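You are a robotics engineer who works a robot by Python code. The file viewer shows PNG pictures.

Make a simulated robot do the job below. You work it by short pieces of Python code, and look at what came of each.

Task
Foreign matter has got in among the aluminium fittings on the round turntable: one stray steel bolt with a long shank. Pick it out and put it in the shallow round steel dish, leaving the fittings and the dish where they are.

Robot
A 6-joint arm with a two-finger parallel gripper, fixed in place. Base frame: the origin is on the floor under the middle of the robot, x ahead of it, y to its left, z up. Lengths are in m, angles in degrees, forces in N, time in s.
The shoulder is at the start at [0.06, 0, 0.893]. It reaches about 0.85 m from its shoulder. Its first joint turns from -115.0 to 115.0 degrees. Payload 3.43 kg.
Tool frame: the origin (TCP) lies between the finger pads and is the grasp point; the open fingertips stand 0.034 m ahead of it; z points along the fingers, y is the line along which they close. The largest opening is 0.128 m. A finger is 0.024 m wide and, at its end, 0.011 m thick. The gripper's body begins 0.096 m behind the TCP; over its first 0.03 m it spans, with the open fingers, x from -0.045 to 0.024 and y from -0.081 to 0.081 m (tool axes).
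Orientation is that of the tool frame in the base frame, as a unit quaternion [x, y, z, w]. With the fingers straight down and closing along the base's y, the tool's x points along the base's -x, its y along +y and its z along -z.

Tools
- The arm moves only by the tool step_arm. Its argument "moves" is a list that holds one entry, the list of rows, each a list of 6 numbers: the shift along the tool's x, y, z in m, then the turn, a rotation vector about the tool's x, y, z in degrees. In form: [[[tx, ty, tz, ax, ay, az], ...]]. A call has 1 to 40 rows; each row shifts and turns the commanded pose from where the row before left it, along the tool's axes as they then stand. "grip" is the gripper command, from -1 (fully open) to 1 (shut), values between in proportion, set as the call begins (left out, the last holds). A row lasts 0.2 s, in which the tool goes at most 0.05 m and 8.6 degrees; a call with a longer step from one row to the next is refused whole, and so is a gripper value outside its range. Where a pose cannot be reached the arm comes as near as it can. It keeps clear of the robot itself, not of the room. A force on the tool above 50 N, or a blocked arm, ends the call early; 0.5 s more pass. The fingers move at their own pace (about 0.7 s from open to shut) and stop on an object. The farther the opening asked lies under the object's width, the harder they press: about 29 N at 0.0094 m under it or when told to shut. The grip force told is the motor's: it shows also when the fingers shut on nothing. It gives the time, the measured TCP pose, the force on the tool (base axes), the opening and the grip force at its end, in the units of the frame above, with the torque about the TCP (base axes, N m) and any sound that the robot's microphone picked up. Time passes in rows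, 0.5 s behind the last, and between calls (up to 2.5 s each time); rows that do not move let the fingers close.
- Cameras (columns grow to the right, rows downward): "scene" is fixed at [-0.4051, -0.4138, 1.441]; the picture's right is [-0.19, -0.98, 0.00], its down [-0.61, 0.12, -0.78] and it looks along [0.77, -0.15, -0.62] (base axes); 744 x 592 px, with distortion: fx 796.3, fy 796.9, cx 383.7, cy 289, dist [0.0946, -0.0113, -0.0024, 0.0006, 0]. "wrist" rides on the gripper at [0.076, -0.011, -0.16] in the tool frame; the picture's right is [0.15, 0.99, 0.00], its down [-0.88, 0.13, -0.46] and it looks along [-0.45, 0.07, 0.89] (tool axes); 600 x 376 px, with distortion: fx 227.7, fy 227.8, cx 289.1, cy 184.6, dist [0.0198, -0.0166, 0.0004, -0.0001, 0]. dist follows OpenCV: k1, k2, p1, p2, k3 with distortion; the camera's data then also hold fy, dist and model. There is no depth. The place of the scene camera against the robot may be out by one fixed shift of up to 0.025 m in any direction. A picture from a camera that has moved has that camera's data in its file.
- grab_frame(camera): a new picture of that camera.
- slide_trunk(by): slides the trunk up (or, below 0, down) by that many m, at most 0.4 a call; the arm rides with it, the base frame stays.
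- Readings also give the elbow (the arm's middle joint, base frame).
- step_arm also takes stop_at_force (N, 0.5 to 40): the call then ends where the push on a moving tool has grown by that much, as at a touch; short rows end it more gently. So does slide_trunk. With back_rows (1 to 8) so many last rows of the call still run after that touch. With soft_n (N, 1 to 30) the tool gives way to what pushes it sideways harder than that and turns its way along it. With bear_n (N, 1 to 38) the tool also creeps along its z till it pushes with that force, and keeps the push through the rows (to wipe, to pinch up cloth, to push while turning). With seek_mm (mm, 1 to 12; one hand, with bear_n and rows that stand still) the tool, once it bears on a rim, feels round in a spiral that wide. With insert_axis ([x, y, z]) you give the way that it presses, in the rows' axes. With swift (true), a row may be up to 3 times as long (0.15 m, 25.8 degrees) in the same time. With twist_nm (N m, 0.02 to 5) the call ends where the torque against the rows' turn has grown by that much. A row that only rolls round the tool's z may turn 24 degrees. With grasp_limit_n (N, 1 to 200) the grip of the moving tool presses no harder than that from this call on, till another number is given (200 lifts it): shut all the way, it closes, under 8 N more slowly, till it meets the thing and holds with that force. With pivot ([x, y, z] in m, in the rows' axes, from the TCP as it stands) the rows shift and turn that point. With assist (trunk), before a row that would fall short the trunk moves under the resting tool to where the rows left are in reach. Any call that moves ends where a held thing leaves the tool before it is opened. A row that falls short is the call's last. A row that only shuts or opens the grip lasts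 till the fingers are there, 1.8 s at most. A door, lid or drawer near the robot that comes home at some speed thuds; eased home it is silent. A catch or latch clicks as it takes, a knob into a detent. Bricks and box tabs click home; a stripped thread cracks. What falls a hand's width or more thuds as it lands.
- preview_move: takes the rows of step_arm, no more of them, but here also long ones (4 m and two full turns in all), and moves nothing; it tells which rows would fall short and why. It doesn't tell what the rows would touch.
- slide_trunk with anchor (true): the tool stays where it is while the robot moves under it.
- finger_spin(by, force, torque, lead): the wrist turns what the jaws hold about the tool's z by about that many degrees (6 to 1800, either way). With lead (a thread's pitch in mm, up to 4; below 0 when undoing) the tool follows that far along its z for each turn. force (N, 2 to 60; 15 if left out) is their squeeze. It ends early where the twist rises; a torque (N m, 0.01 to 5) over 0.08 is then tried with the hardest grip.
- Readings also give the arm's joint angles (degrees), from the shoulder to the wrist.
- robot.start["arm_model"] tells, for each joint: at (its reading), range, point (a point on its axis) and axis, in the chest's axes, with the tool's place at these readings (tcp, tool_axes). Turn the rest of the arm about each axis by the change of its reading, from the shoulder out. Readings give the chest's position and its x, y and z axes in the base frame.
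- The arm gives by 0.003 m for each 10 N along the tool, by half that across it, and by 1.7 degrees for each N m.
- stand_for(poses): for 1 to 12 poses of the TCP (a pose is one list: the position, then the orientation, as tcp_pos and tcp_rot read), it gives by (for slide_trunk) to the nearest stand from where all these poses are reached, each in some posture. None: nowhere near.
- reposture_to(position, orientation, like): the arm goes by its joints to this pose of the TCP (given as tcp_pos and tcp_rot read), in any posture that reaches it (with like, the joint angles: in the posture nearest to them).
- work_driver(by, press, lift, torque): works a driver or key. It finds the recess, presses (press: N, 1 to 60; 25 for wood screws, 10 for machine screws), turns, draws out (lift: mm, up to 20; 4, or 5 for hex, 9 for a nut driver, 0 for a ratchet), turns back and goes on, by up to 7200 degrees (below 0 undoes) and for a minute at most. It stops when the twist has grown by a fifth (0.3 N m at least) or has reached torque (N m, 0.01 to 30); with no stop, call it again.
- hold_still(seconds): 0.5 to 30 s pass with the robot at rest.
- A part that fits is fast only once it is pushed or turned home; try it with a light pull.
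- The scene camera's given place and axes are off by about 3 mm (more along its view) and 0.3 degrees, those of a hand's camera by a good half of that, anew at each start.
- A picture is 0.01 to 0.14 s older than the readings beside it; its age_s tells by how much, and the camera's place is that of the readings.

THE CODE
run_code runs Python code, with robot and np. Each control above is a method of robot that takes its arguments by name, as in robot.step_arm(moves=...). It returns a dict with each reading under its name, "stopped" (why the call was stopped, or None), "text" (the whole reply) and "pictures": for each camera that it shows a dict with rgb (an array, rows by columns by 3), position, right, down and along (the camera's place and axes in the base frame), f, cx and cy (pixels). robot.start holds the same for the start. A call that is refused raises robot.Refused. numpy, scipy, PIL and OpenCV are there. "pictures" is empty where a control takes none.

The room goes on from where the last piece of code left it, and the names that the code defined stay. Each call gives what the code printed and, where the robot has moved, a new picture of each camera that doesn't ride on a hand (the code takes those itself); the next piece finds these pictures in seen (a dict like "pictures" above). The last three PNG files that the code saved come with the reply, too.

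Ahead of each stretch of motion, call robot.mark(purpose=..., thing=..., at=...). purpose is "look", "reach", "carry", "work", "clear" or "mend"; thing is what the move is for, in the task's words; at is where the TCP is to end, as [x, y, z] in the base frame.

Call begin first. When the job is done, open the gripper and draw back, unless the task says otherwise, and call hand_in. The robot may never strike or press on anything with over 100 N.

Request:
begin()

```text
The code runs in /workdir/runs/start0.
time: 0.0
tcp_pos: [0.3482, -0.2745, 1.0655]
tcp_rot: [-0.001, 1.0, 0.0, 0.0]
force: [0.3, 0.5, -0.9]
torque: [0.02, 0.03, -0.02]
grip_width: 0.1281
finger_force: 0.1
joint angles: [43.5, 20.0, 0.0, 46.0, 0.0, 114.0, -43.5]
elbow: [0.1571, -0.0925, 1.1606]
trunk travel left (down, up): [-0.573, 0.417]
chest position: [-0.0009, 0.001, 0.8933]
chest axes: [[1.0, 0.0, 0.0], [0.0, 1.0, 0.0], [0.0, 0.0, 1.0]]
at 0 s; pictures: scene
```

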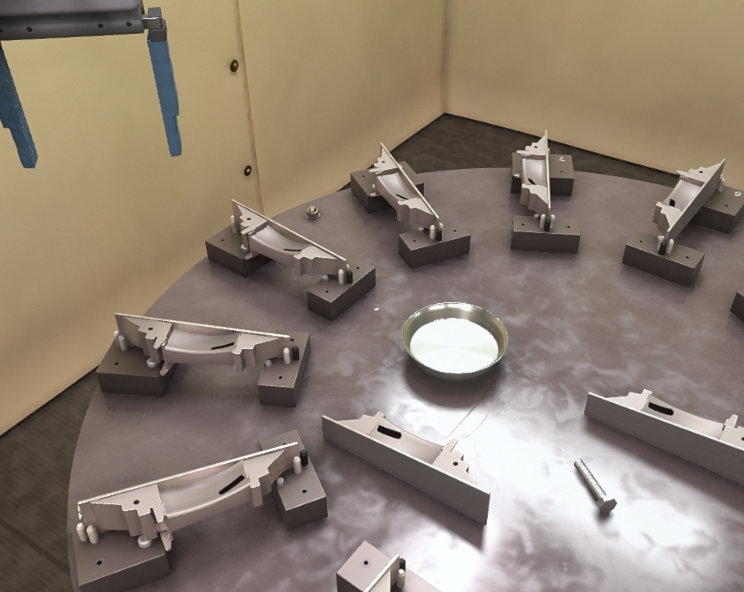

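```python
from PIL import Image
import cv2
s=robot.start
for k,v in s.items():
    if k!='pictures': print(k,':',v)
for k,p in s['pictures'].items():
    print(k,{a:b for a,b in p.items() if a!='rgb'})
w=robot.grab_frame(camera='wrist')
print(w['text'])
w0=w['pictures']['wrist']
print({a:b for a,b in w0.items() if a!='rgb'})
Image.fromarray(w0['rgb']).resize((1200,752),Image.LANCZOS).save('w0.png')
sc=s['pictures']['scene']
Image.fromarray(sc['rgb']).resize((1488,1184),Image.LANCZOS).save('sc0.png')
Image.fromarray(sc['rgb']).crop((540,430,660,540)).resize((960,880),Image.BICUBIC).save('sc0b.png')
```

```text
stopped : None
text : time: 0.0
tcp_pos: [0.3482, -0.2745, 1.0655]
tcp_rot: [-0.001, 1.0, 0.0, 0.0]
force: [0.3, 0.5, -0.9]
torque: [0.02, 0.03, -0.02]
grip_width: 0.1281
finger_force: 0.1
joint angles: [43.5, 20.0, 0.0, 46.0, 0.0, 114.0, -43.5]
elbow: [0.1571, -0.0925, 1.1606]
trunk travel left (down, up): [-0.573, 0.417]
chest position: [-0.0009, 0.001, 0.8933]
chest axes: [[1.0, 0.0, 0.0], [0.0, 1.0, 0.0], [0.0, 0.0, 1.0]]
time : 0.0
tcp_pos : [0.3482, -0.2745, 1.0655]
tcp_rot : [-0.001, 1.0, 0.0, 0.0]
force : [0.3, 0.5, -0.9]
torque : [0.02, 0.03, -0.02]
grip_width : 0.1281
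finger_force : 0.1
joint angles : [43.5, 20.0, 0.0, 46.0, 0.0, 114.0, -43.5]
elbow : [0.1571, -0.0925, 1.1606]
trunk travel left (down, up) : [-0.573, 0.417]
chest position : [-0.0009, 0.001, 0.8933]
chest axes : [[1.0, 0.0, 0.0], [0.0, 1.0, 0.0], [0.0, 0.0, 1.0]]
arm_model : {'at': [43.46, 20.0, 0.0, 46.04, -0.01, 113.96, -43.46], 'range': [[-112.0, 112.0], [-18.0, 155.0], [0.0, 0.0], [2.0, 147.0], [-164.0, 164.0], [-115.0, 115.0], [-172.0, 172.0]], 'point': [[0.06, 0.0, -0.1], [0.06, 0.0, 0.0], [0.0821, -0.021, 0.0837], [0.1576, -0.0925, 0.2671], [0.2116, -0.1437, 0.3385], [0.3483, -0.2732, 0.4221], [0.3483, -0.2732, 0.3521]], 'axis': [[0.0, 0.0, -1.0], [0.6879, 0.7258, 0.0], [0.0, 0.0, 0.0], [0.6879, 0.7258, 0.0], [0.6633, -0.6286, 0.406], [0.6879, 0.7258, -0.0001], [-0.0001, 0.0, -1.0]], 'slides': [False, False, False, False, False, False, False], 'tcp': [0.3482, -0.2732, 0.1711], 'tool_axes': [[-1.0, 0.0, 0.0001], [0.0, 1.0, 0.0], [-0.0001, 0.0, -1.0]]}
scene {'position': array([-0.4051, -0.4138,  1.441 ]), 'right': array([-0.1876, -0.9822,  0.    ]), 'down': array([-0.6108,  0.1167, -0.7832]), 'along': array([ 0.7693, -0.1469, -0.6218]), 'f': 796.3, 'cx': 383.7, 'cy': 289.0, 'fy': 796.9, 'dist': array([ 0.0946, -0.0113, -0.0024,  0.0006,  0.    ]), 'model': 'radial', 'age_s': 0.077}
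wrist {'position': array([ 0.2729, -0.2848,  1.2238]), 'right': array([-1.473e-01,  9.891e-01,  4.000e-04]), 'down': array([0.8807, 0.1309, 0.4552]), 'along': array([ 0.4502,  0.0674, -0.8904]), 'f': 227.7, 'cx': 289.1, 'cy': 184.6, 'fy': 227.8, 'dist': array([ 0.0198, -0.0166,  0.0004, -0.0001,  0.    ]), 'model': 'radial', 'age_s': 0.083}
taken
{'position': array([ 0.2729, -0.2848,  1.2238]), 'right': array([-1.473e-01,  9.891e-01,  4.000e-04]), 'down': array([0.8807, 0.1309, 0.4552]), 'along': array([ 0.4502,  0.0674, -0.8904]), 'f': 227.7, 'cx': 289.1, 'cy': 184.6, 'fy': 227.8, 'dist': array([ 0.0198, -0.0166,  0.0004, -0.0001,  0.    ]), 'model': 'radial', 'age_s': 0.083}
at 0 s; pictures: w0.png, sc0.png, sc0b.png
```

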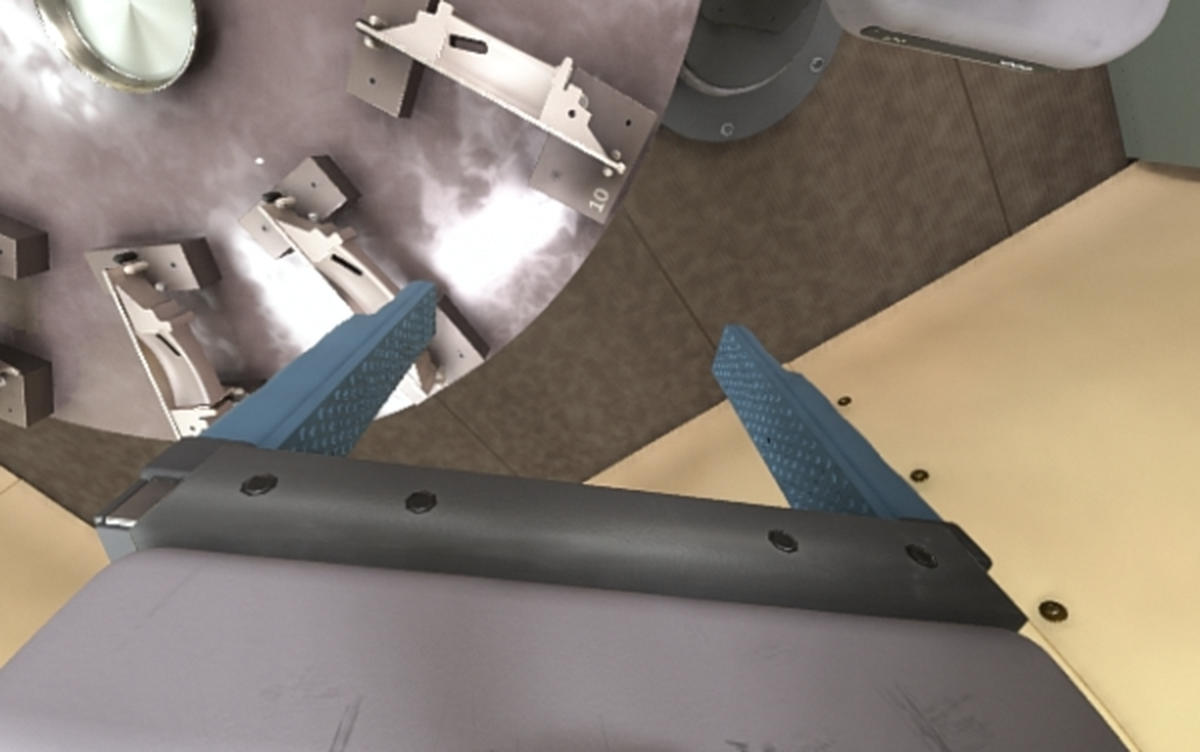

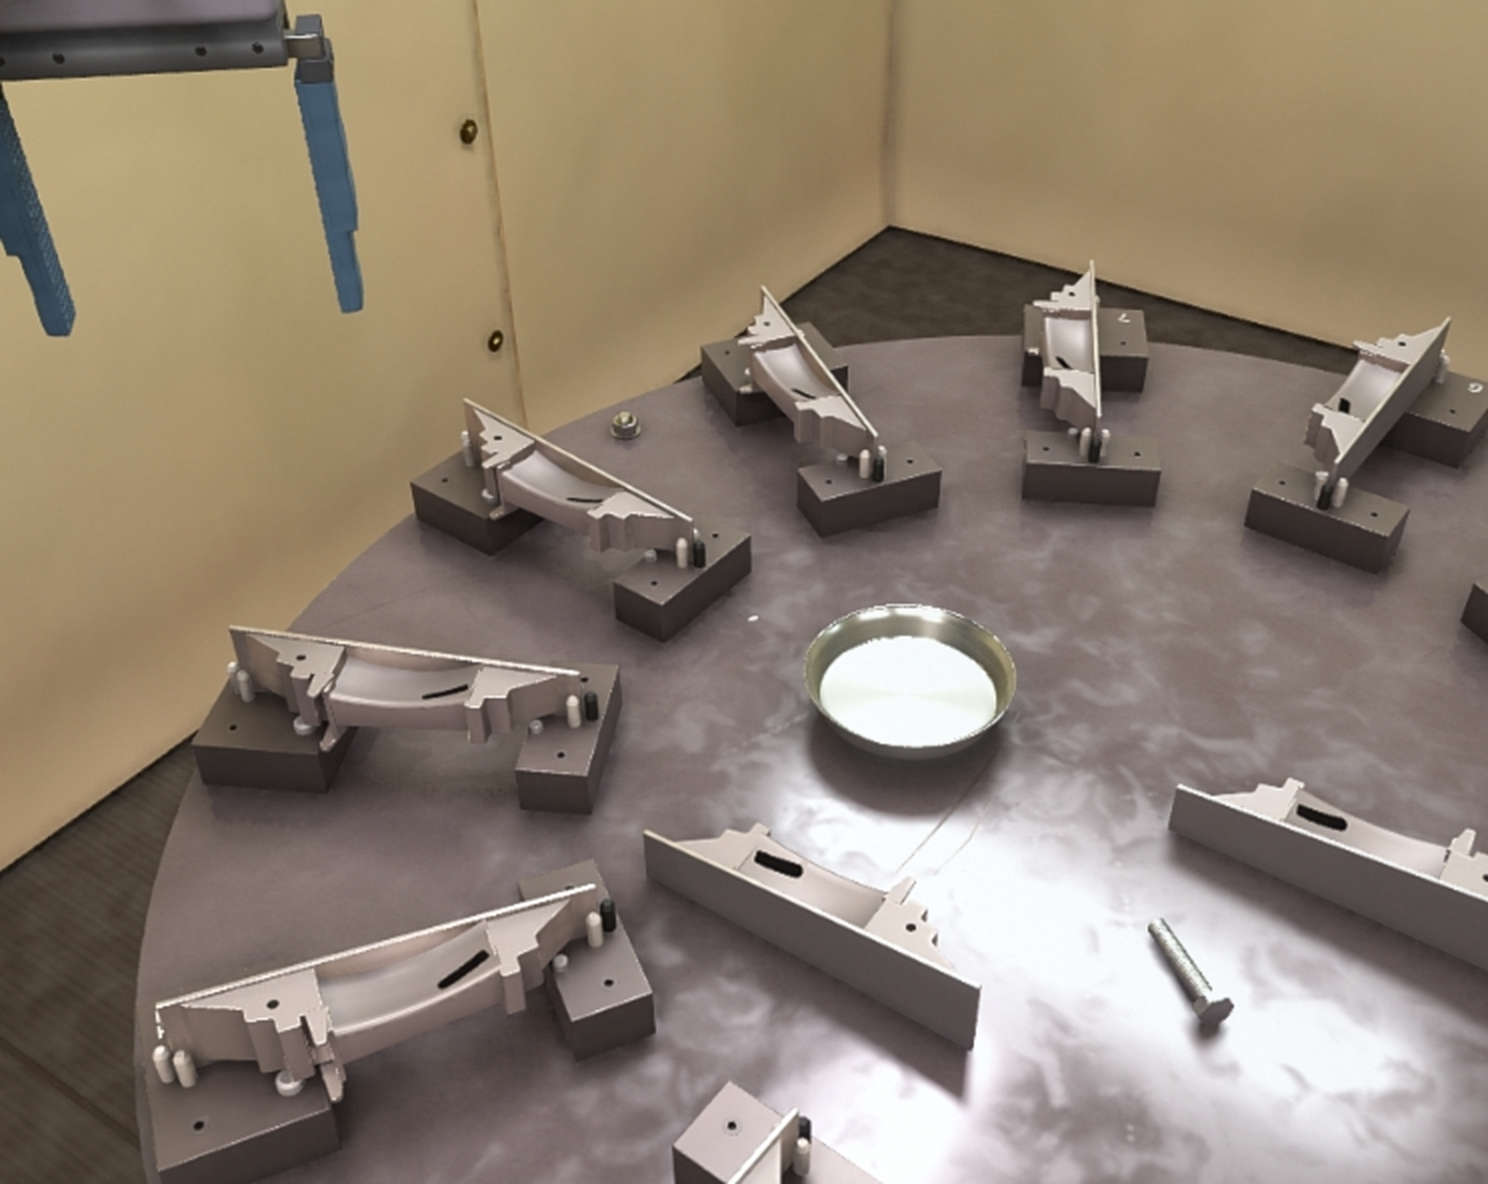

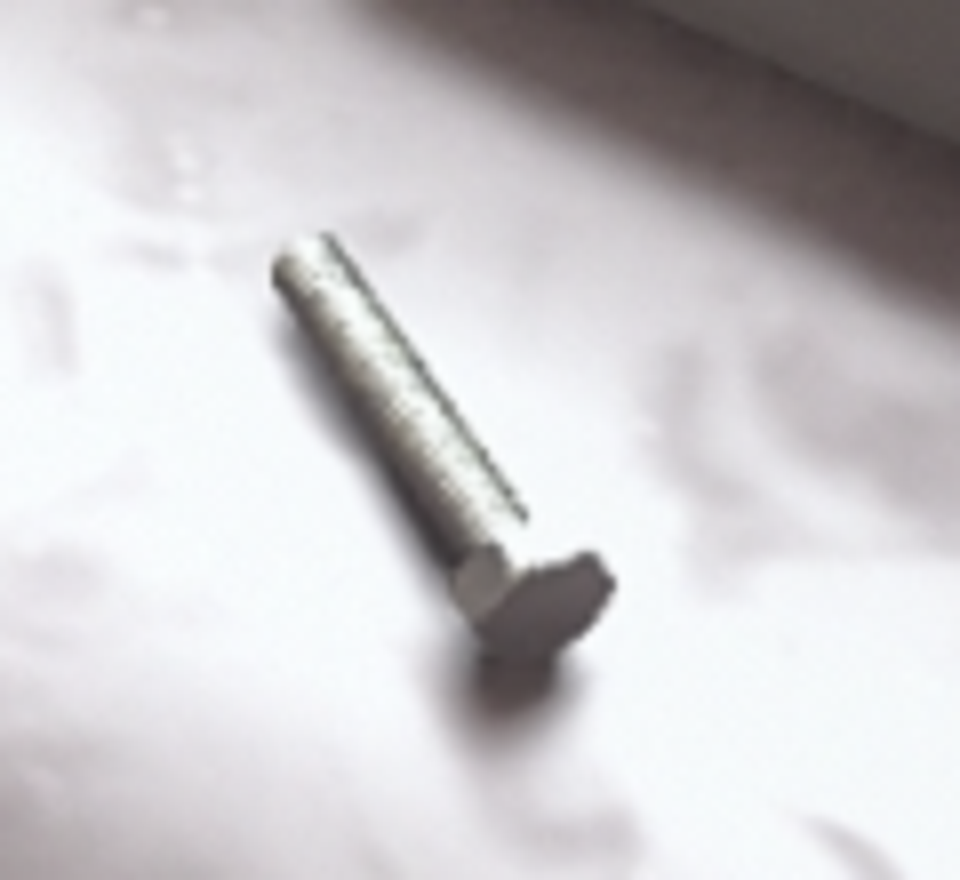

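```python
from scipy.spatial.transform import Rotation as R
def K(p): return np.array([[p['f'],0,p['cx']],[0,p['fy'],p['cy']],[0,0,1.]])
def ray(p,u,v):
    x,y=cv2.undistortPoints(np.array([[[u,v]]],float),K(p),np.array(p['dist'],float))[0,0]
    d=x*np.array(p['right'])+y*np.array(p['down'])+np.array(p['along'])
    return np.array(p['position']),d/np.linalg.norm(d)
def onz(p,u,v,z):
    o,d=ray(p,u,v); return o+d*(z-o[2])/d[2]
def tri(*obs):
    A=np.zeros((3,3));b=np.zeros(3);rs=[]
    for p,u,v in obs:
        o,d=ray(p,u,v);M=np.eye(3)-np.outer(d,d);A+=M;b+=M@o;rs.append((o,M))
    X=np.linalg.solve(A,b)
    return X,[float(np.linalg.norm(M@(X-o))) for o,M in rs]
def proj(p,X):
    X=np.atleast_2d(X)-np.array(p['position'])
    C=np.stack([X@p['right'],X@p['down'],X@p['along']],1)
    return cv2.projectPoints(C,np.zeros(3),np.zeros(3),K(p),np.array(p['dist'],float))[0][:,0]
np.set_printoptions(precision=4,suppress=True)
def h(x): return x/2-0.25
for name,a,b in [('speck',(753,619),(259.5,161)),('hole9a',(654,583),(314,185)),('hole9b',(715,536),(265,228)),('hole10',(560,755),(373,81)),('hole10o',(233,727),(628,123)),('hole8',(829,482),(172,265)),('fit10hole',(300,657),(572,114))]:
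    print(name,tri((sc,h(a[0]),h(a[1])),(w0,h(b[0]),h(b[1]))))
Image.fromarray(w0['rgb']).crop((0,0,200,150)).resize((1200,900),Image.BICUBIC).save('a.png')
Image.fromarray(sc['rgb']).crop((290,220,530,400)).resize((1200,900),Image.BICUBIC).save('b.png')
```

```text
speck (array([ 0.3306, -0.5428,  0.8137]), [0.003051294057292965, 0.003051294057292856])
hole9a (array([ 0.3374, -0.4841,  0.8456]), [0.0029224468590895473, 0.0029224468590896622])
hole9b (array([ 0.3767, -0.5274,  0.845 ]), [0.003296585274804798, 0.0032965852748046993])
hole10 (array([ 0.2546, -0.4323,  0.8071]), [0.0147903477497601, 0.014790347749759965])
hole10o (array([ 0.2593, -0.2504,  0.8459]), [6.527628058055998e-05, 6.527628058049588e-05])
hole8 (array([ 0.4194, -0.6095,  0.845 ]), [0.003530861493045237, 0.0035308614930452432])
fit10hole (array([ 0.2612, -0.2913,  0.8868]), [0.0005677698748616833, 0.0005677698748616491])
at 0 s; pictures: a.png, b.png
```

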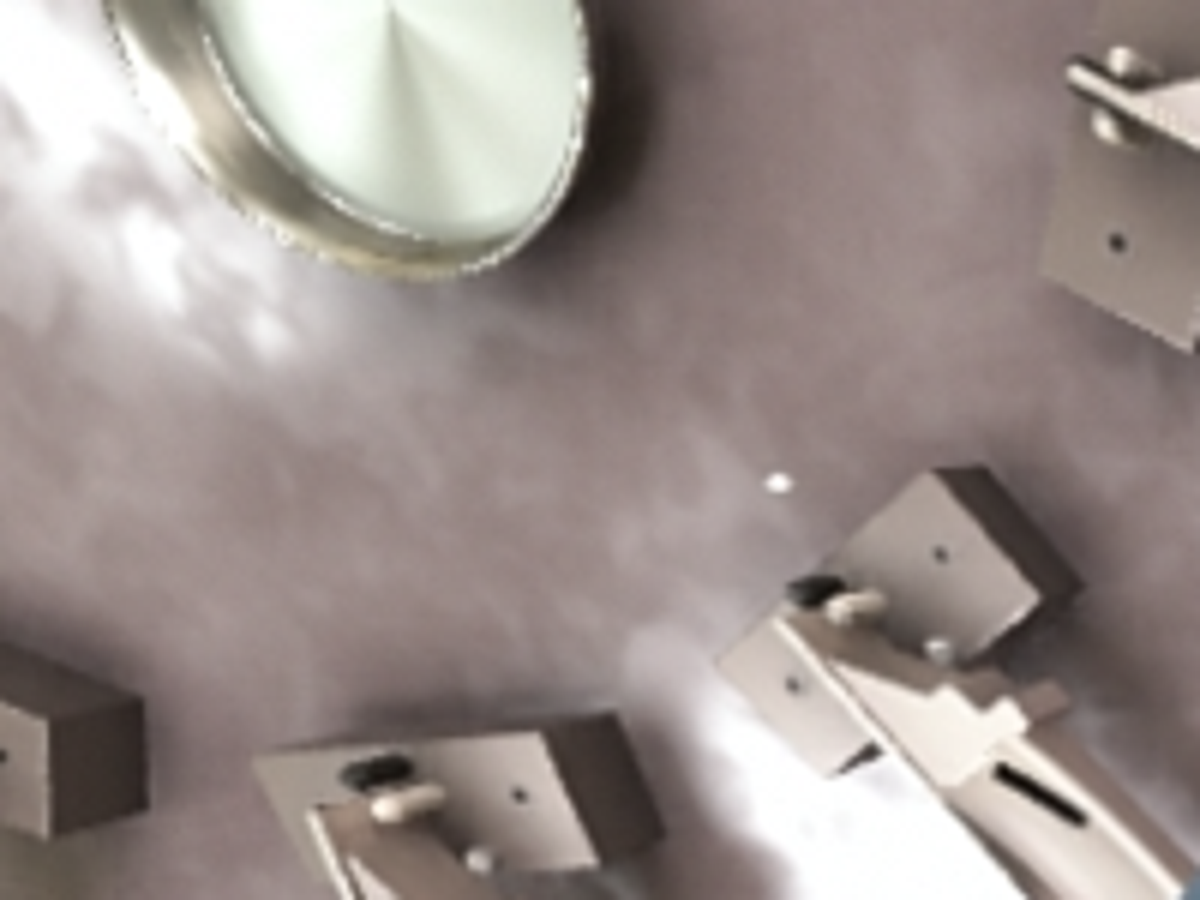

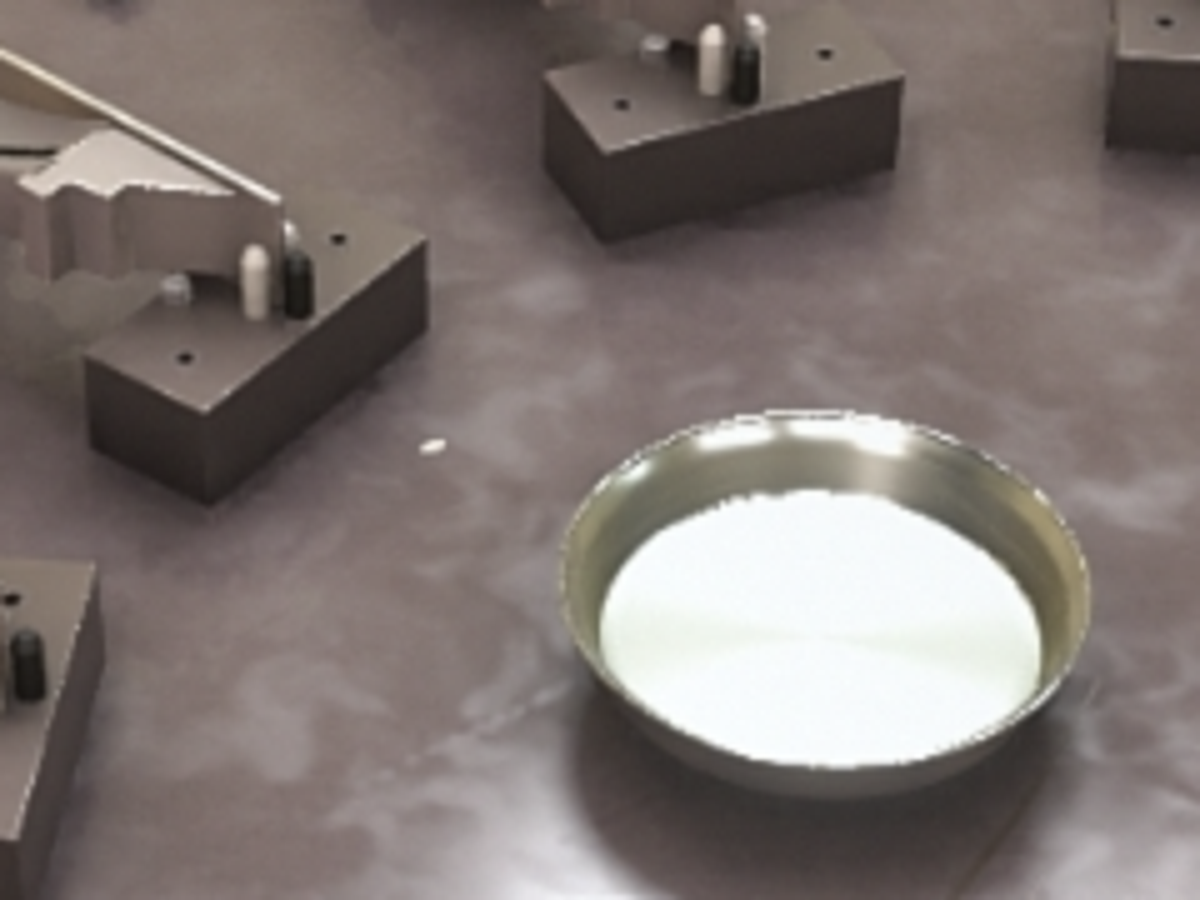

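```python
P0=np.array(s['tcp_pos']);R0=R.from_quat(s['tcp_rot'])
pts=[]
for sy in (1,-1):
    for x in (-0.012,0.012):
        for y in (0.064,0.075):
            pts.append(P0+R0.apply([x,sy*y,0.034]))
pts=np.array(pts)
print(proj(sc,pts)); print(proj(w0,pts))
def crop(p,box,k,name,marks=None):
    im=np.array(Image.fromarray(p['rgb']).crop(box).resize(((box[2]-box[0])*k,(box[3]-box[1])*k),Image.BICUBIC))
    if marks is not None:
        for u,v in marks:
            cv2.circle(im,(int(round((u+0.5-box[0])*k)),int(round((v+0.5-box[1])*k))),3,(255,0,0),-1)
    Image.fromarray(im).save(name)
crop(sc,(0,0,210,190),6,'a.png',proj(sc,pts))
crop(w0,(150,120,450,280),4,'b.png',proj(w0,pts))
for n,uv in [('tip',(577.5,461.5)),('head',(607.5,505.5)),('dish',(454,347.5))]:
    print(n,onz(sc,*uv,0.818))
```

```text
[[ 41.4564 165.931 ]
 [ 29.6213 166.8355]
 [ 38.2022 178.0659]
 [ 26.078  179.0271]
 [173.6403 155.4434]
 [184.5706 154.5422]
 [173.4651 166.9664]
 [184.6389 166.0162]]
[[353.2214 183.513 ]
 [364.5191 185.0184]
 [360.5225 159.8821]
 [372.3974 161.5396]
 [216.293  165.2408]
 [203.9429 163.5908]
 [216.3079 139.5567]
 [203.2707 137.7031]]
tip [ 0.0624 -0.6967  0.818 ]
head [ 0.0091 -0.7043  0.818 ]
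dish [ 0.2442 -0.6201  0.818 ]
at 0 s; pictures: a.png, b.png
```

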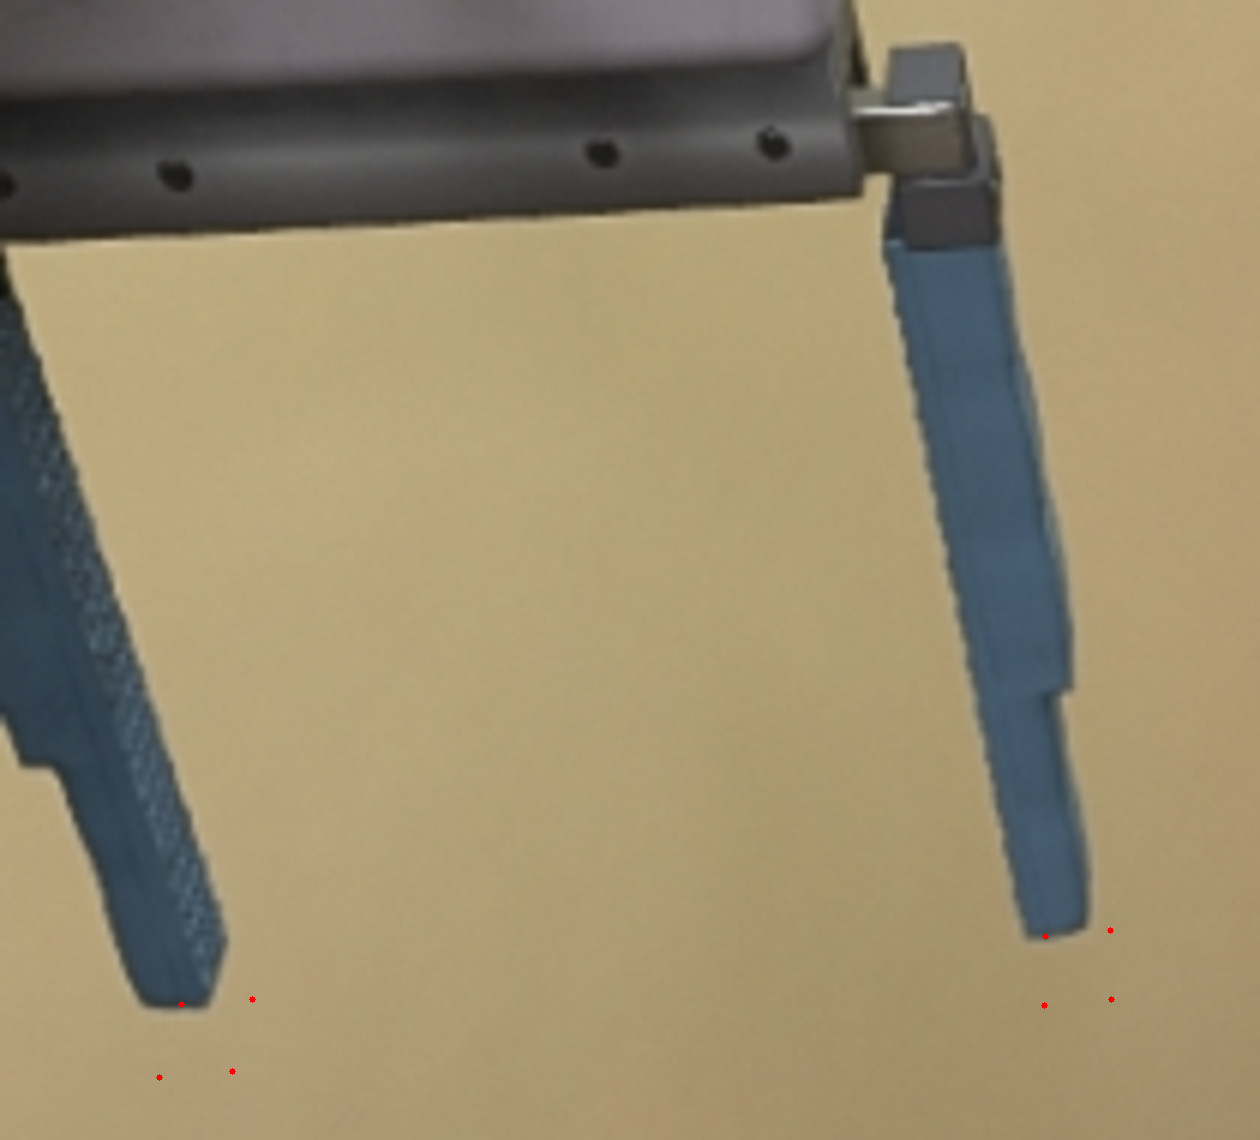

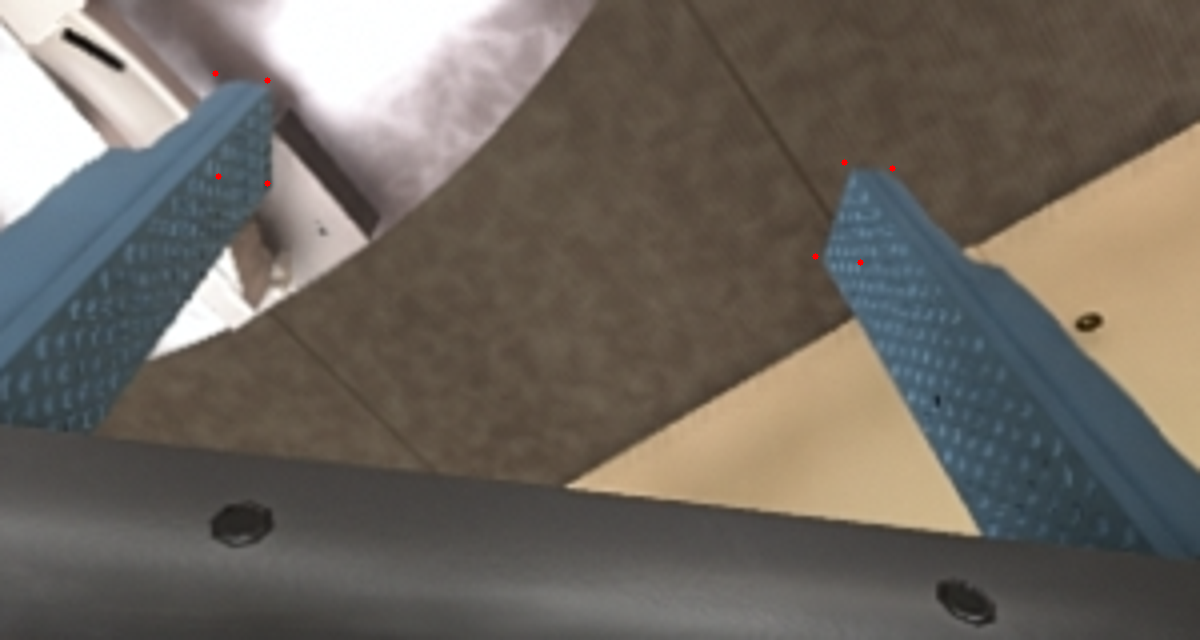

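```python
from scipy.optimize import least_squares
def c(x,k,o): return x/k-0.5+o
pairs=[((c(432,5,290),c(446,5,220)),(c(778,6,0),c(483,6,0))),
((c(185,5,290),c(358,5,220)),(c(940,6,0),c(554,6,0))),
((c(338,5,290),c(239,5,220)),(c(793,6,0),c(684,6,0))),
((c(622,5,290),c(104,5,220)),(c(520,6,0),c(795,6,0))),
((c(11,5,290),c(599,5,220)),(c(1118,6,0),c(242,6,0))),
((c(1164,5,290),c(22,5,220)),(c(2,6,0),c(757,6,0))),
((h(233),h(727)),(h(628),h(123))),((h(300),h(657)),(h(572),h(114))),
((h(444),h(481)),(c(322,4,150),c(231,4,120))),
((h(468),h(131)),(h(919),h(476))),((h(495),h(341)),(h(844),h(401))),
]
for a,b in pairs: print(tri((sc,*a),(w0,*b)))
fing=[(pts[2],(c(208,6,0),c(1008,6,0))),(pts[0],(c(229,6,0),c(940,6,0))),(pts[6],(c(1025,6,0),c(940,6,0)))]
def adj(p,dx,dr):
    q=dict(p);q['position']=np.array(p['position'])+dx
    r=R.from_rotvec(dr)
    for k in('right','down','along'): q[k]=r.apply(p[k])
    return q
def res(x):
    a=adj(sc,x[:3],x[3:6]);b=adj(w0,x[6:9],x[9:12]);r=[]
    Z=[]
    for u,v in pairs:
        X,_=tri((a,*u),(b,*v));r+=list((proj(a,X)[0]-u)/0.6)+list((proj(b,X)[0]-v)/0.6);Z.append(X[2])
    zz=np.array(Z)[[1,2,3,4,5,6,8]]; r+=list((zz-zz.mean())/0.001)
    for X,u in fing: r+=list((proj(a,X)[0]-u)/1.0)
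    r+=list(x[:3]/0.014)+list(x[3:6]/np.radians(0.25))+list(x[6:9]/0.0015)+list(x[9:12]/np.radians(0.17))
    return np.array(r)
o=least_squares(res,np.zeros(12),x_scale=0.003);print(o.x,o.cost)
sca=adj(sc,o.x[:3],o.x[3:6]);w0a=adj(w0,o.x[6:9],o.x[9:12])
for a,b in pairs: print(tri((sca,*a),(w0a,*b)))
zt=tri((sca,*pairs[0][0]),(w0a,*pairs[0][1]))[0][2]
print('tip',onz(sca,c(300,8,540),c(258,8,430),zt+0.004),'head',onz(sca,c(547,8,540),c(608,8,430),zt+0.0065),'dish',onz(sca,c(820,5,290),c(638,5,220),zt+0.001))
def top(p,z,x0,x1,y0,y1,res_,name):
    xs=np.arange(x1,x0,-res_);ys=np.arange(y1,y0,-res_)
    G=np.array([[x,y,z] for x in xs for y in ys]);uv=proj(p,G).reshape(len(xs),len(ys),2).astype(np.float32)
    im=cv2.remap(p['rgb'],uv[...,0],uv[...,1],cv2.INTER_CUBIC)
    st=0.05 if x1-x0>0.2 else 0.01
    for x in np.arange(np.ceil(x0/st)*st,x1,st):
        r=int((x1-x)/res_);cv2.line(im,(0,r),(im.shape[1],r),(0,160,255),1);cv2.putText(im,'%.2f'%x,(2,r-2),0,0.45,(255,0,0))
    for y in np.arange(np.ceil(y0/st)*st,y1,st):
        r=int((y1-y)/res_);cv2.line(im,(r,0),(r,im.shape[0]),(0,160,255),1);cv2.putText(im,'%.2f'%y,(r+2,12),0,0.45,(255,0,0))
    Image.fromarray(im).save(name)
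top(sca,zt,-0.1,0.4,-0.9,-0.3,0.0006,'top.png')
```

```text
(array([ 0.3301, -0.5423,  0.8151]), [0.002992388624644673, 0.0029923886246448054])
(array([ 0.3366, -0.484 ,  0.8467]), [0.002604291130026825, 0.0026042911300269596])
(array([ 0.376 , -0.5272,  0.8464]), [0.0031483854562107416, 0.0031483854562107225])
(array([ 0.4188, -0.6086,  0.8458]), [0.003987205734639788, 0.003987205734639567])
(array([ 0.2606, -0.435 ,  0.8459]), [0.0021776325113120414, 0.0021776325113119638])
(array([ 0.4292, -0.7585,  0.8442]), [0.004600888403411246, 0.004600888403411224])
(array([ 0.2593, -0.2504,  0.8459]), [6.527628058055998e-05, 6.527628058049588e-05])
(array([ 0.2612, -0.2913,  0.8868]), [0.0005677698748616833, 0.0005677698748616491])
(array([ 0.4638, -0.3662,  0.8494]), [0.0015036289341019693, 0.001503628934101924])
(array([ 0.2115, -0.3806,  1.2388]), [0.05870773246335038, 0.05870773246335001])
(array([ 0.2342, -0.3499,  1.1637]), [0.09649587985678565, 0.09649587985678576])
[ 0.1645  0.0505 -0.0122 -0.0967  0.0897  0.027  -0.0124 -0.0457 -0.0094
  0.1338 -0.0533 -0.0283] 49088.74792395812
(array([ 0.3203, -0.4989,  0.8691]), [0.009588363520923512, 0.009588363520923624])
(array([ 0.3248, -0.4527,  0.8948]), [0.0038206497238820122, 0.0038206497238822148])
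(array([ 0.3543, -0.486 ,  0.8978]), [0.004931585110321133, 0.004931585110321176])
(array([ 0.3839, -0.5467,  0.9032]), [0.009294258852096062, 0.00929425885209592])
(array([ 0.2646, -0.4136,  0.8924]), [0.004510726879579308, 0.004510726879579232])
(array([ 0.3881, -0.6577,  0.907 ]), [0.021834202945505223, 0.02183420294550522])
(array([ 0.2676, -0.2575,  0.8702]), [0.005552871973253938, 0.005552871973253999])
(array([ 0.2664, -0.2952,  0.9131]), [0.00014483127740989456, 0.00014483127740990686])
(array([ 0.4641, -0.3609,  0.8495]), [0.0046439166284856555, 0.004643916628485649])
(array([ 0.2325, -0.3624,  1.2091]), [0.02635326166050412, 0.026353261660504106])
(array([ 0.2297, -0.3533,  1.1696]), [0.05895586877778864, 0.05895586877778852])
tip [ 0.1274 -0.6539  0.8731] head [ 0.0826 -0.6638  0.8756] dish [ 0.2687 -0.5768  0.8701]
at 0 s; pictures: top.png
```

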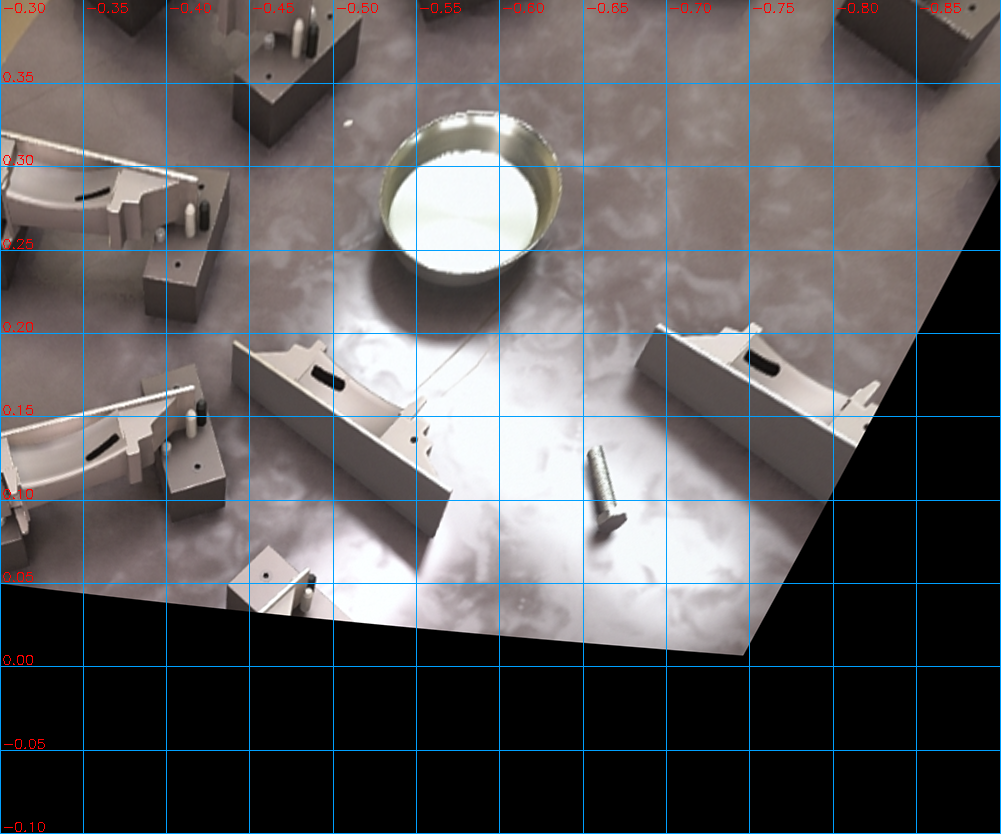

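```python
for a in [(468,131),(495,341)]:
    for b in [(919,476),(844,401),(1053,611)]:
        print(a,b,tri((sc,h(a[0]),h(a[1])),(w0,h(b[0]),h(b[1]))))
pairs=pairs[:9]
o=least_squares(res,np.zeros(12),x_scale=0.003);print(o.x,o.cost)
sca=adj(sc,o.x[:3],o.x[3:6]);w0a=adj(w0,o.x[6:9],o.x[9:12])
for a,b in pairs: print(tri((sca,*a),(w0a,*b)))
zt=tri((sca,*pairs[0][0]),(w0a,*pairs[0][1]))[0][2]
print('tip',onz(sca,c(300,8,540),c(258,8,430),zt+0.004),'head',onz(sca,c(547,8,540),c(608,8,430),zt+0.0065),'dish',onz(sca,c(820,5,290),c(638,5,220),zt+0.001))
top(sca,zt,-0.1,0.4,-0.9,-0.3,0.0006,'top.png')
```

```text
(468, 131) (919, 476) (array([ 0.2115, -0.3806,  1.2388]), [0.05870773246335038, 0.05870773246335001])
(468, 131) (844, 401) (array([ 0.232 , -0.3658,  1.2271]), [0.06549436863961121, 0.06549436863961111])
(468, 131) (1053, 611) (array([ 0.1884, -0.4003,  1.2414]), [0.04484260993019383, 0.04484260993019388])
(495, 341) (919, 476) (array([ 0.2033, -0.37  ,  1.1921]), [0.09342513545615568, 0.09342513545615565])
(495, 341) (844, 401) (array([ 0.2342, -0.3499,  1.1637]), [0.09649587985678565, 0.09649587985678576])
(495, 341) (1053, 611) (array([ 0.167 , -0.3989,  1.2094]), [0.08188863425192014, 0.0818886342519203])
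[-0.007  -0.0013 -0.0094  0.0029 -0.0009 -0.0025 -0.0001 -0.0006 -0.0008
 -0.0007  0.0006  0.0008] 2.1122522250071496
(array([ 0.3304, -0.5471,  0.8025]), [0.00013038347862002054, 0.00013038347862013804])
(array([ 0.3374, -0.4882,  0.8338]), [0.000123703832583241, 0.00012370383258326055])
(array([ 0.3777, -0.5322,  0.8335]), [5.649737441594731e-06, 5.6497374414896215e-06])
(array([ 0.421 , -0.6145,  0.8335]), [0.00020527922249014016, 0.0002052792224902902])
(array([ 0.2594, -0.4383,  0.8335]), [4.509192800999097e-05, 4.509192801015036e-05])
(array([ 0.4305, -0.7655,  0.833 ]), [1.4334089826587361e-05, 1.4334089826823318e-05])
(array([ 0.2585, -0.2503,  0.8329]), [0.0001217678959203508, 0.00012176789592033971])
(array([ 0.2604, -0.292 ,  0.874 ]), [0.00019286742685942288, 0.0001928674268593102])
(array([ 0.4709, -0.3687,  0.8327]), [0.00014326784330348331, 0.00014326784330361247])
tip [ 0.0563 -0.6974  0.8065] head [ 0.0013 -0.7047  0.809 ] dish [ 0.2433 -0.6225  0.8035]
at 0 s; pictures: top.png
```

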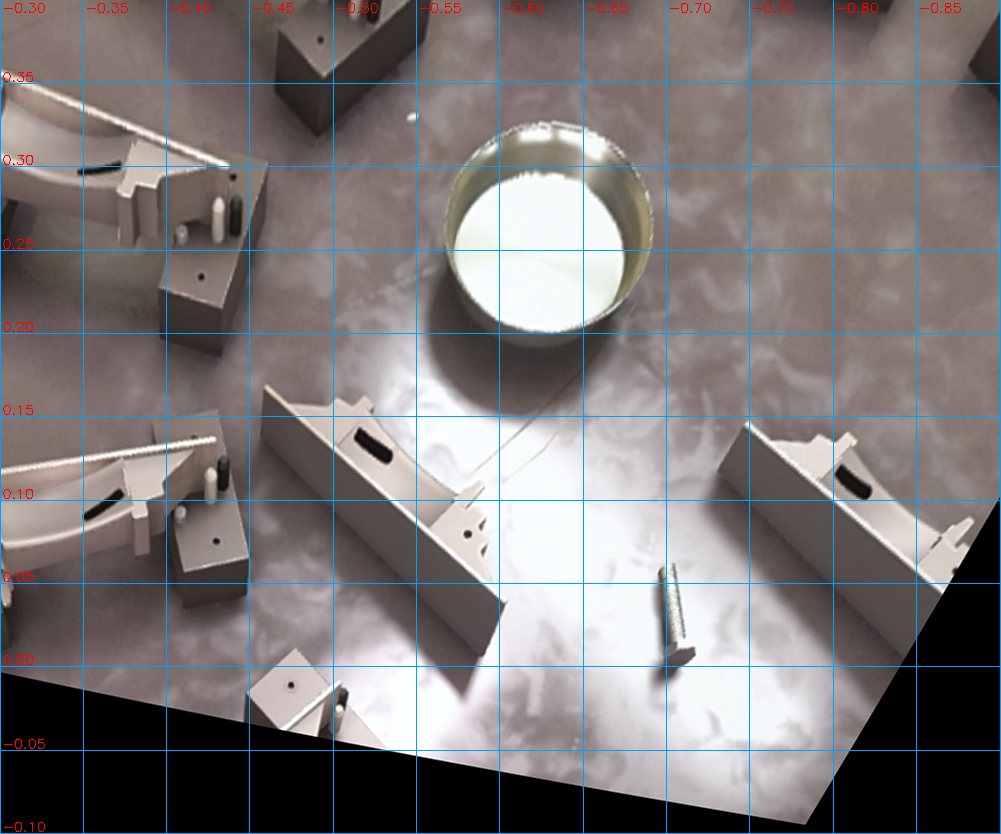

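```python
def orient(yaw,tilt):
    # tool y along the bolt axis (yaw from base x); tool z leans away from the robot
    a=np.radians(yaw);t=np.radians(tilt)
    y=np.array([np.cos(a),np.sin(a),0]);out=np.array([np.sin(a),-np.cos(a),0])
    z=out*np.sin(t)+np.array([0,0,-np.cos(t)]);x=np.cross(y,z)
    return R.from_matrix(np.stack([x,y,z],1))
B=np.array([0.029,-0.701,0.809])
for t in (0,10,15,20,22,24,26,28,30):
    r=orient(7.6,t);p=B-r.apply([0.006,0,0.030])
    a=robot.stand_for(poses=[list(p)+list(r.as_quat())])
    print(t,p,a['text'])
```

```text
0 [ 0.0298 -0.7069  0.839 ] by: None
10 [ 0.0291 -0.7017  0.8396] by: None
15 [ 0.0287 -0.699   0.8395] by: None
20 [ 0.0284 -0.6964  0.8392] by: None
22 [ 0.0282 -0.6954  0.8391] by: None
24 [ 0.0281 -0.6943  0.8388] by: None
26 [ 0.028  -0.6933  0.8386] by: None
28 [ 0.0278 -0.6923  0.8383] by: None
30 [ 0.0277 -0.6913  0.838 ] by: 0.1
at 0 s; pictures: scene
```

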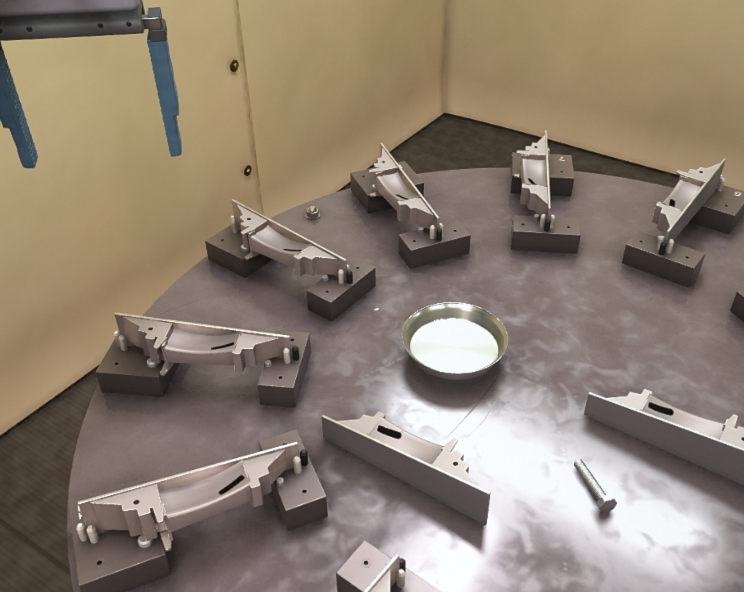

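```python
from scipy.spatial.transform import Slerp
def rows_from(p,r,poses):
    rows=[]
    for q,s_ in poses:
        rows.append([float(v) for v in list(r.inv().apply(q-p))+list((r.inv()*s_).as_rotvec(degrees=True))]);p,r=q,s_
    return rows
for t in (26,28,30,32,34,36,40,45):
    r=orient(7.6,t);p=B-r.apply([0.006,0,0.030])
    pre=p-r.apply([0,0,0.08]);pd=p+np.array([0.243,-0.6225,0.81])-B
    a=robot.stand_for(poses=[list(q)+list(r.as_quat()) for q in (p,pre,pd)])
    print(t,p,a['text'])
    print('   ',robot.preview_move(moves=[rows_from(P0,R0,[(pre,r),(p,r),(pre,r),(pd+[0,0,0.06],r),(pd,r)])])['text'])
```

```text
26 [ 0.028  -0.6933  0.8386] by: None
    would fall short: row 2 (row 2: the arm is stretched; short by 0.01 m and 0.0 degrees; another posture of the arm reaches the last pose; with assist the robot looks for a place from which the rows are in reach)
28 [ 0.0278 -0.6923  0.8383] by: None
    every row is in reach
30 [ 0.0277 -0.6913  0.838 ] by: 0.2
    every row is in reach
32 [ 0.0276 -0.6903  0.8376] by: 0.2
    every row is in reach
34 [ 0.0274 -0.6893  0.8372] by: 0.2
    every row is in reach
36 [ 0.0273 -0.6883  0.8368] by: 0.2
    every row is in reach
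40 [ 0.0271 -0.6864  0.8358] by: 0.1
    every row is in reach
45 [ 0.0268 -0.6842  0.8345] by: 0.1
    every row is in reach
at 0 s; pictures: scene
```

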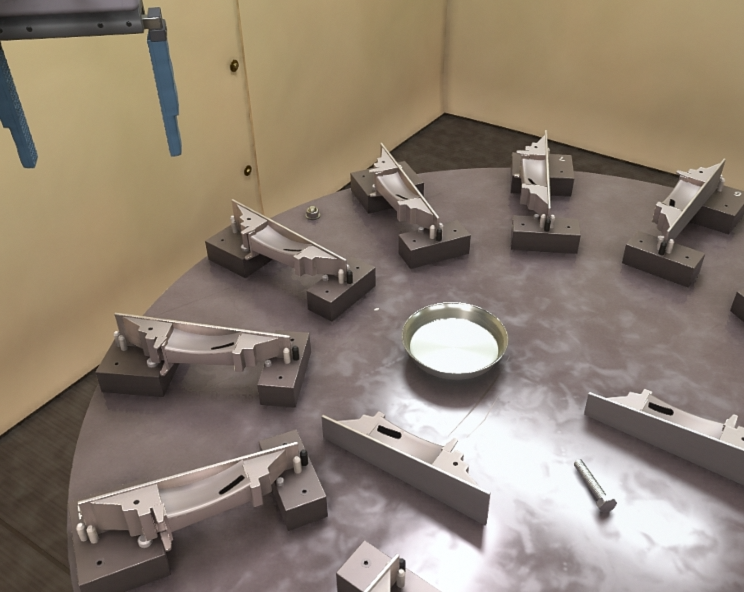

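```python
TILT=31
def ease(n): 
    t=np.arange(1,n+1)/n; return 0.5-0.5*np.cos(np.pi*t)
def bez(ps,t):
    ps=[np.array(p) for p in ps]
    while len(ps)>1: ps=[a*(1-t)+b*t for a,b in zip(ps[:-1],ps[1:])]
    return ps[0]
def path(ps,r0,r1,n):
    sl=Slerp([0,1],R.concatenate([r0,r1]))
    return [(bez(ps,t),sl(min(t,1.0))) for t in ease(n)]
rg=orient(7.6,TILT);pg=B-rg.apply([0.006,0,0.030]);pre=pg-rg.apply([0,0,0.075])
poses=path([P0,pre-rg.apply([0,0,0.13]),pre],R0,rg,20)
rows=rows_from(P0,R0,poses);A=np.array(rows)
print(np.linalg.norm(A[:,:3],axis=1).max(),np.linalg.norm(A[:,3:],axis=1).max())
pv=robot.preview_move(moves=[rows])['text'];print(pv)
if 'every row' in pv:
    robot.mark(purpose='reach',thing='stray steel bolt',at=[float(v) for v in pg])
    a=robot.step_arm(moves=[rows],grip=-0.25);print(a['text'],pre,rg.as_quat())
    w1=robot.grab_frame(camera='wrist')['pictures']['wrist']
    Image.fromarray(w1['rgb']).resize((1200,752),Image.LANCZOS).save('w1.png')
```

```text
0.04866473006028236 6.817384286512641
every row is in reach
time: 4.5
tcp_pos: [0.0216, -0.6509, 0.9012]
tcp_rot: [0.635, 0.725, -0.177, 0.203]
force: [-0.2, -0.7, -1.0]
torque: [-0.02, 0.0, -0.01]
grip_width: 0.08
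finger_force: 0.0
joint angles: [96.1, 40.7, 0.0, 52.1, 8.5, 57.0, -16.4]
elbow: [0.0372, -0.2185, 1.0938]
joints allow a turn about the tool's z of: [180.0, -150.0]
trunk travel left (down, up): [-0.573, 0.417]
chest position: [-0.0009, 0.001, 0.8933]
chest axes: [[1.0, 0.0, 0.0], [0.0, 1.0, 0.0001], [0.0, -0.0001, 1.0]] [ 0.0225 -0.6525  0.9021] [ 0.6347  0.725  -0.176   0.2011]
at 4 s; pictures: scene, w1.png
```

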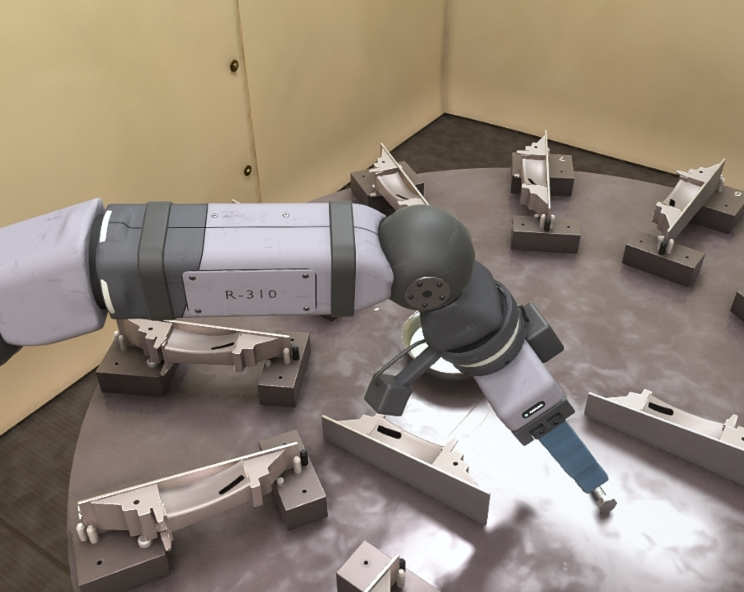

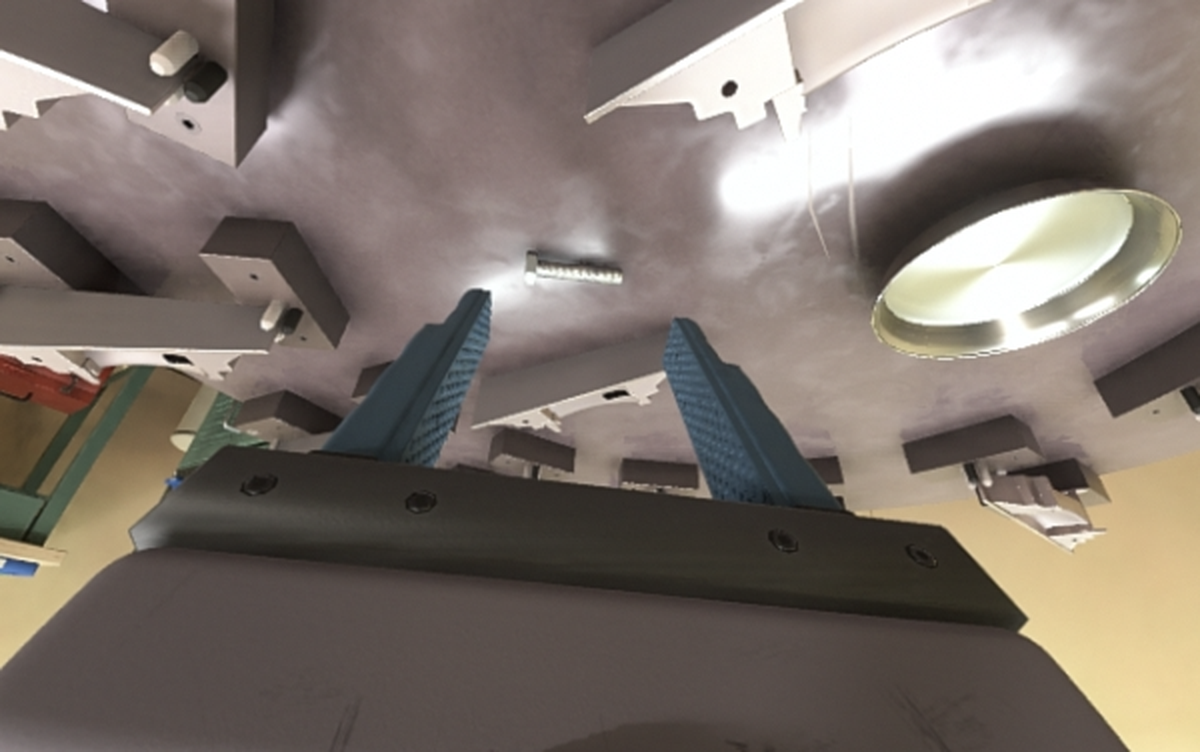

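```python
a1=a;sc1=seen['scene']
P1=np.array(a1['tcp_pos']);R1=R.from_quat(a1['tcp_rot'])
print({k:v for k,v in w1.items() if k!='rgb'})
crop(w1,(230,105,350,195),10,'a.png')
crop(w1,(420,70,600,200),7,'b.png')
crop(sc1,(530,410,650,530),8,'c.png')
for name,a_,b_ in [('fit hole',(911,927),(729.5,88.5)),('blockhole',(732,1126),(188,124)),('fit corner',(980,988),(588,122)),('fit2corner',(1177,787),(665,371)),('dish',(908,695),(997,264)),('blockcorner',(731,1082),(236,166))]:
    print(name,tri((sca,h(a_[0]),h(a_[1])),(w1,h(b_[0]),h(b_[1]))))
```

```text
{'position': array([-0.0071, -0.5059,  0.9985]), 'right': array([ 0.9636,  0.2564, -0.075 ]), 'down': array([ 0.1975, -0.4946,  0.8465]), 'along': array([ 0.1799, -0.8305, -0.5272]), 'f': 227.7, 'cx': 289.1, 'cy': 184.6, 'fy': 227.8, 'dist': array([ 0.0198, -0.0166,  0.0004, -0.0001,  0.    ]), 'model': 'radial', 'age_s': 0.083}
fit hole (array([ 0.047 , -0.5695,  0.8444]), [6.013473532672462e-05, 6.0134735326899004e-05])
blockhole (array([-0.0647, -0.5038,  0.9365]), [0.048593615582261405, 0.04859361558226156])
fit corner (array([ 0.0068, -0.5906,  0.8471]), [0.0006621402658887461, 0.0006621402658886714])
fit2corner (array([ 0.0925, -0.7161,  0.8568]), [0.003589633640582805, 0.003589633640582682])
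dish (array([ 0.2369, -0.6211,  0.8088]), [0.00048202993358884824, 0.0004820299335889572])
blockcorner (array([-0.0532, -0.5012,  0.9474]), [0.04566076702621091, 0.0456607670262109])
at 4 s; pictures: a.png, b.png, c.png
```

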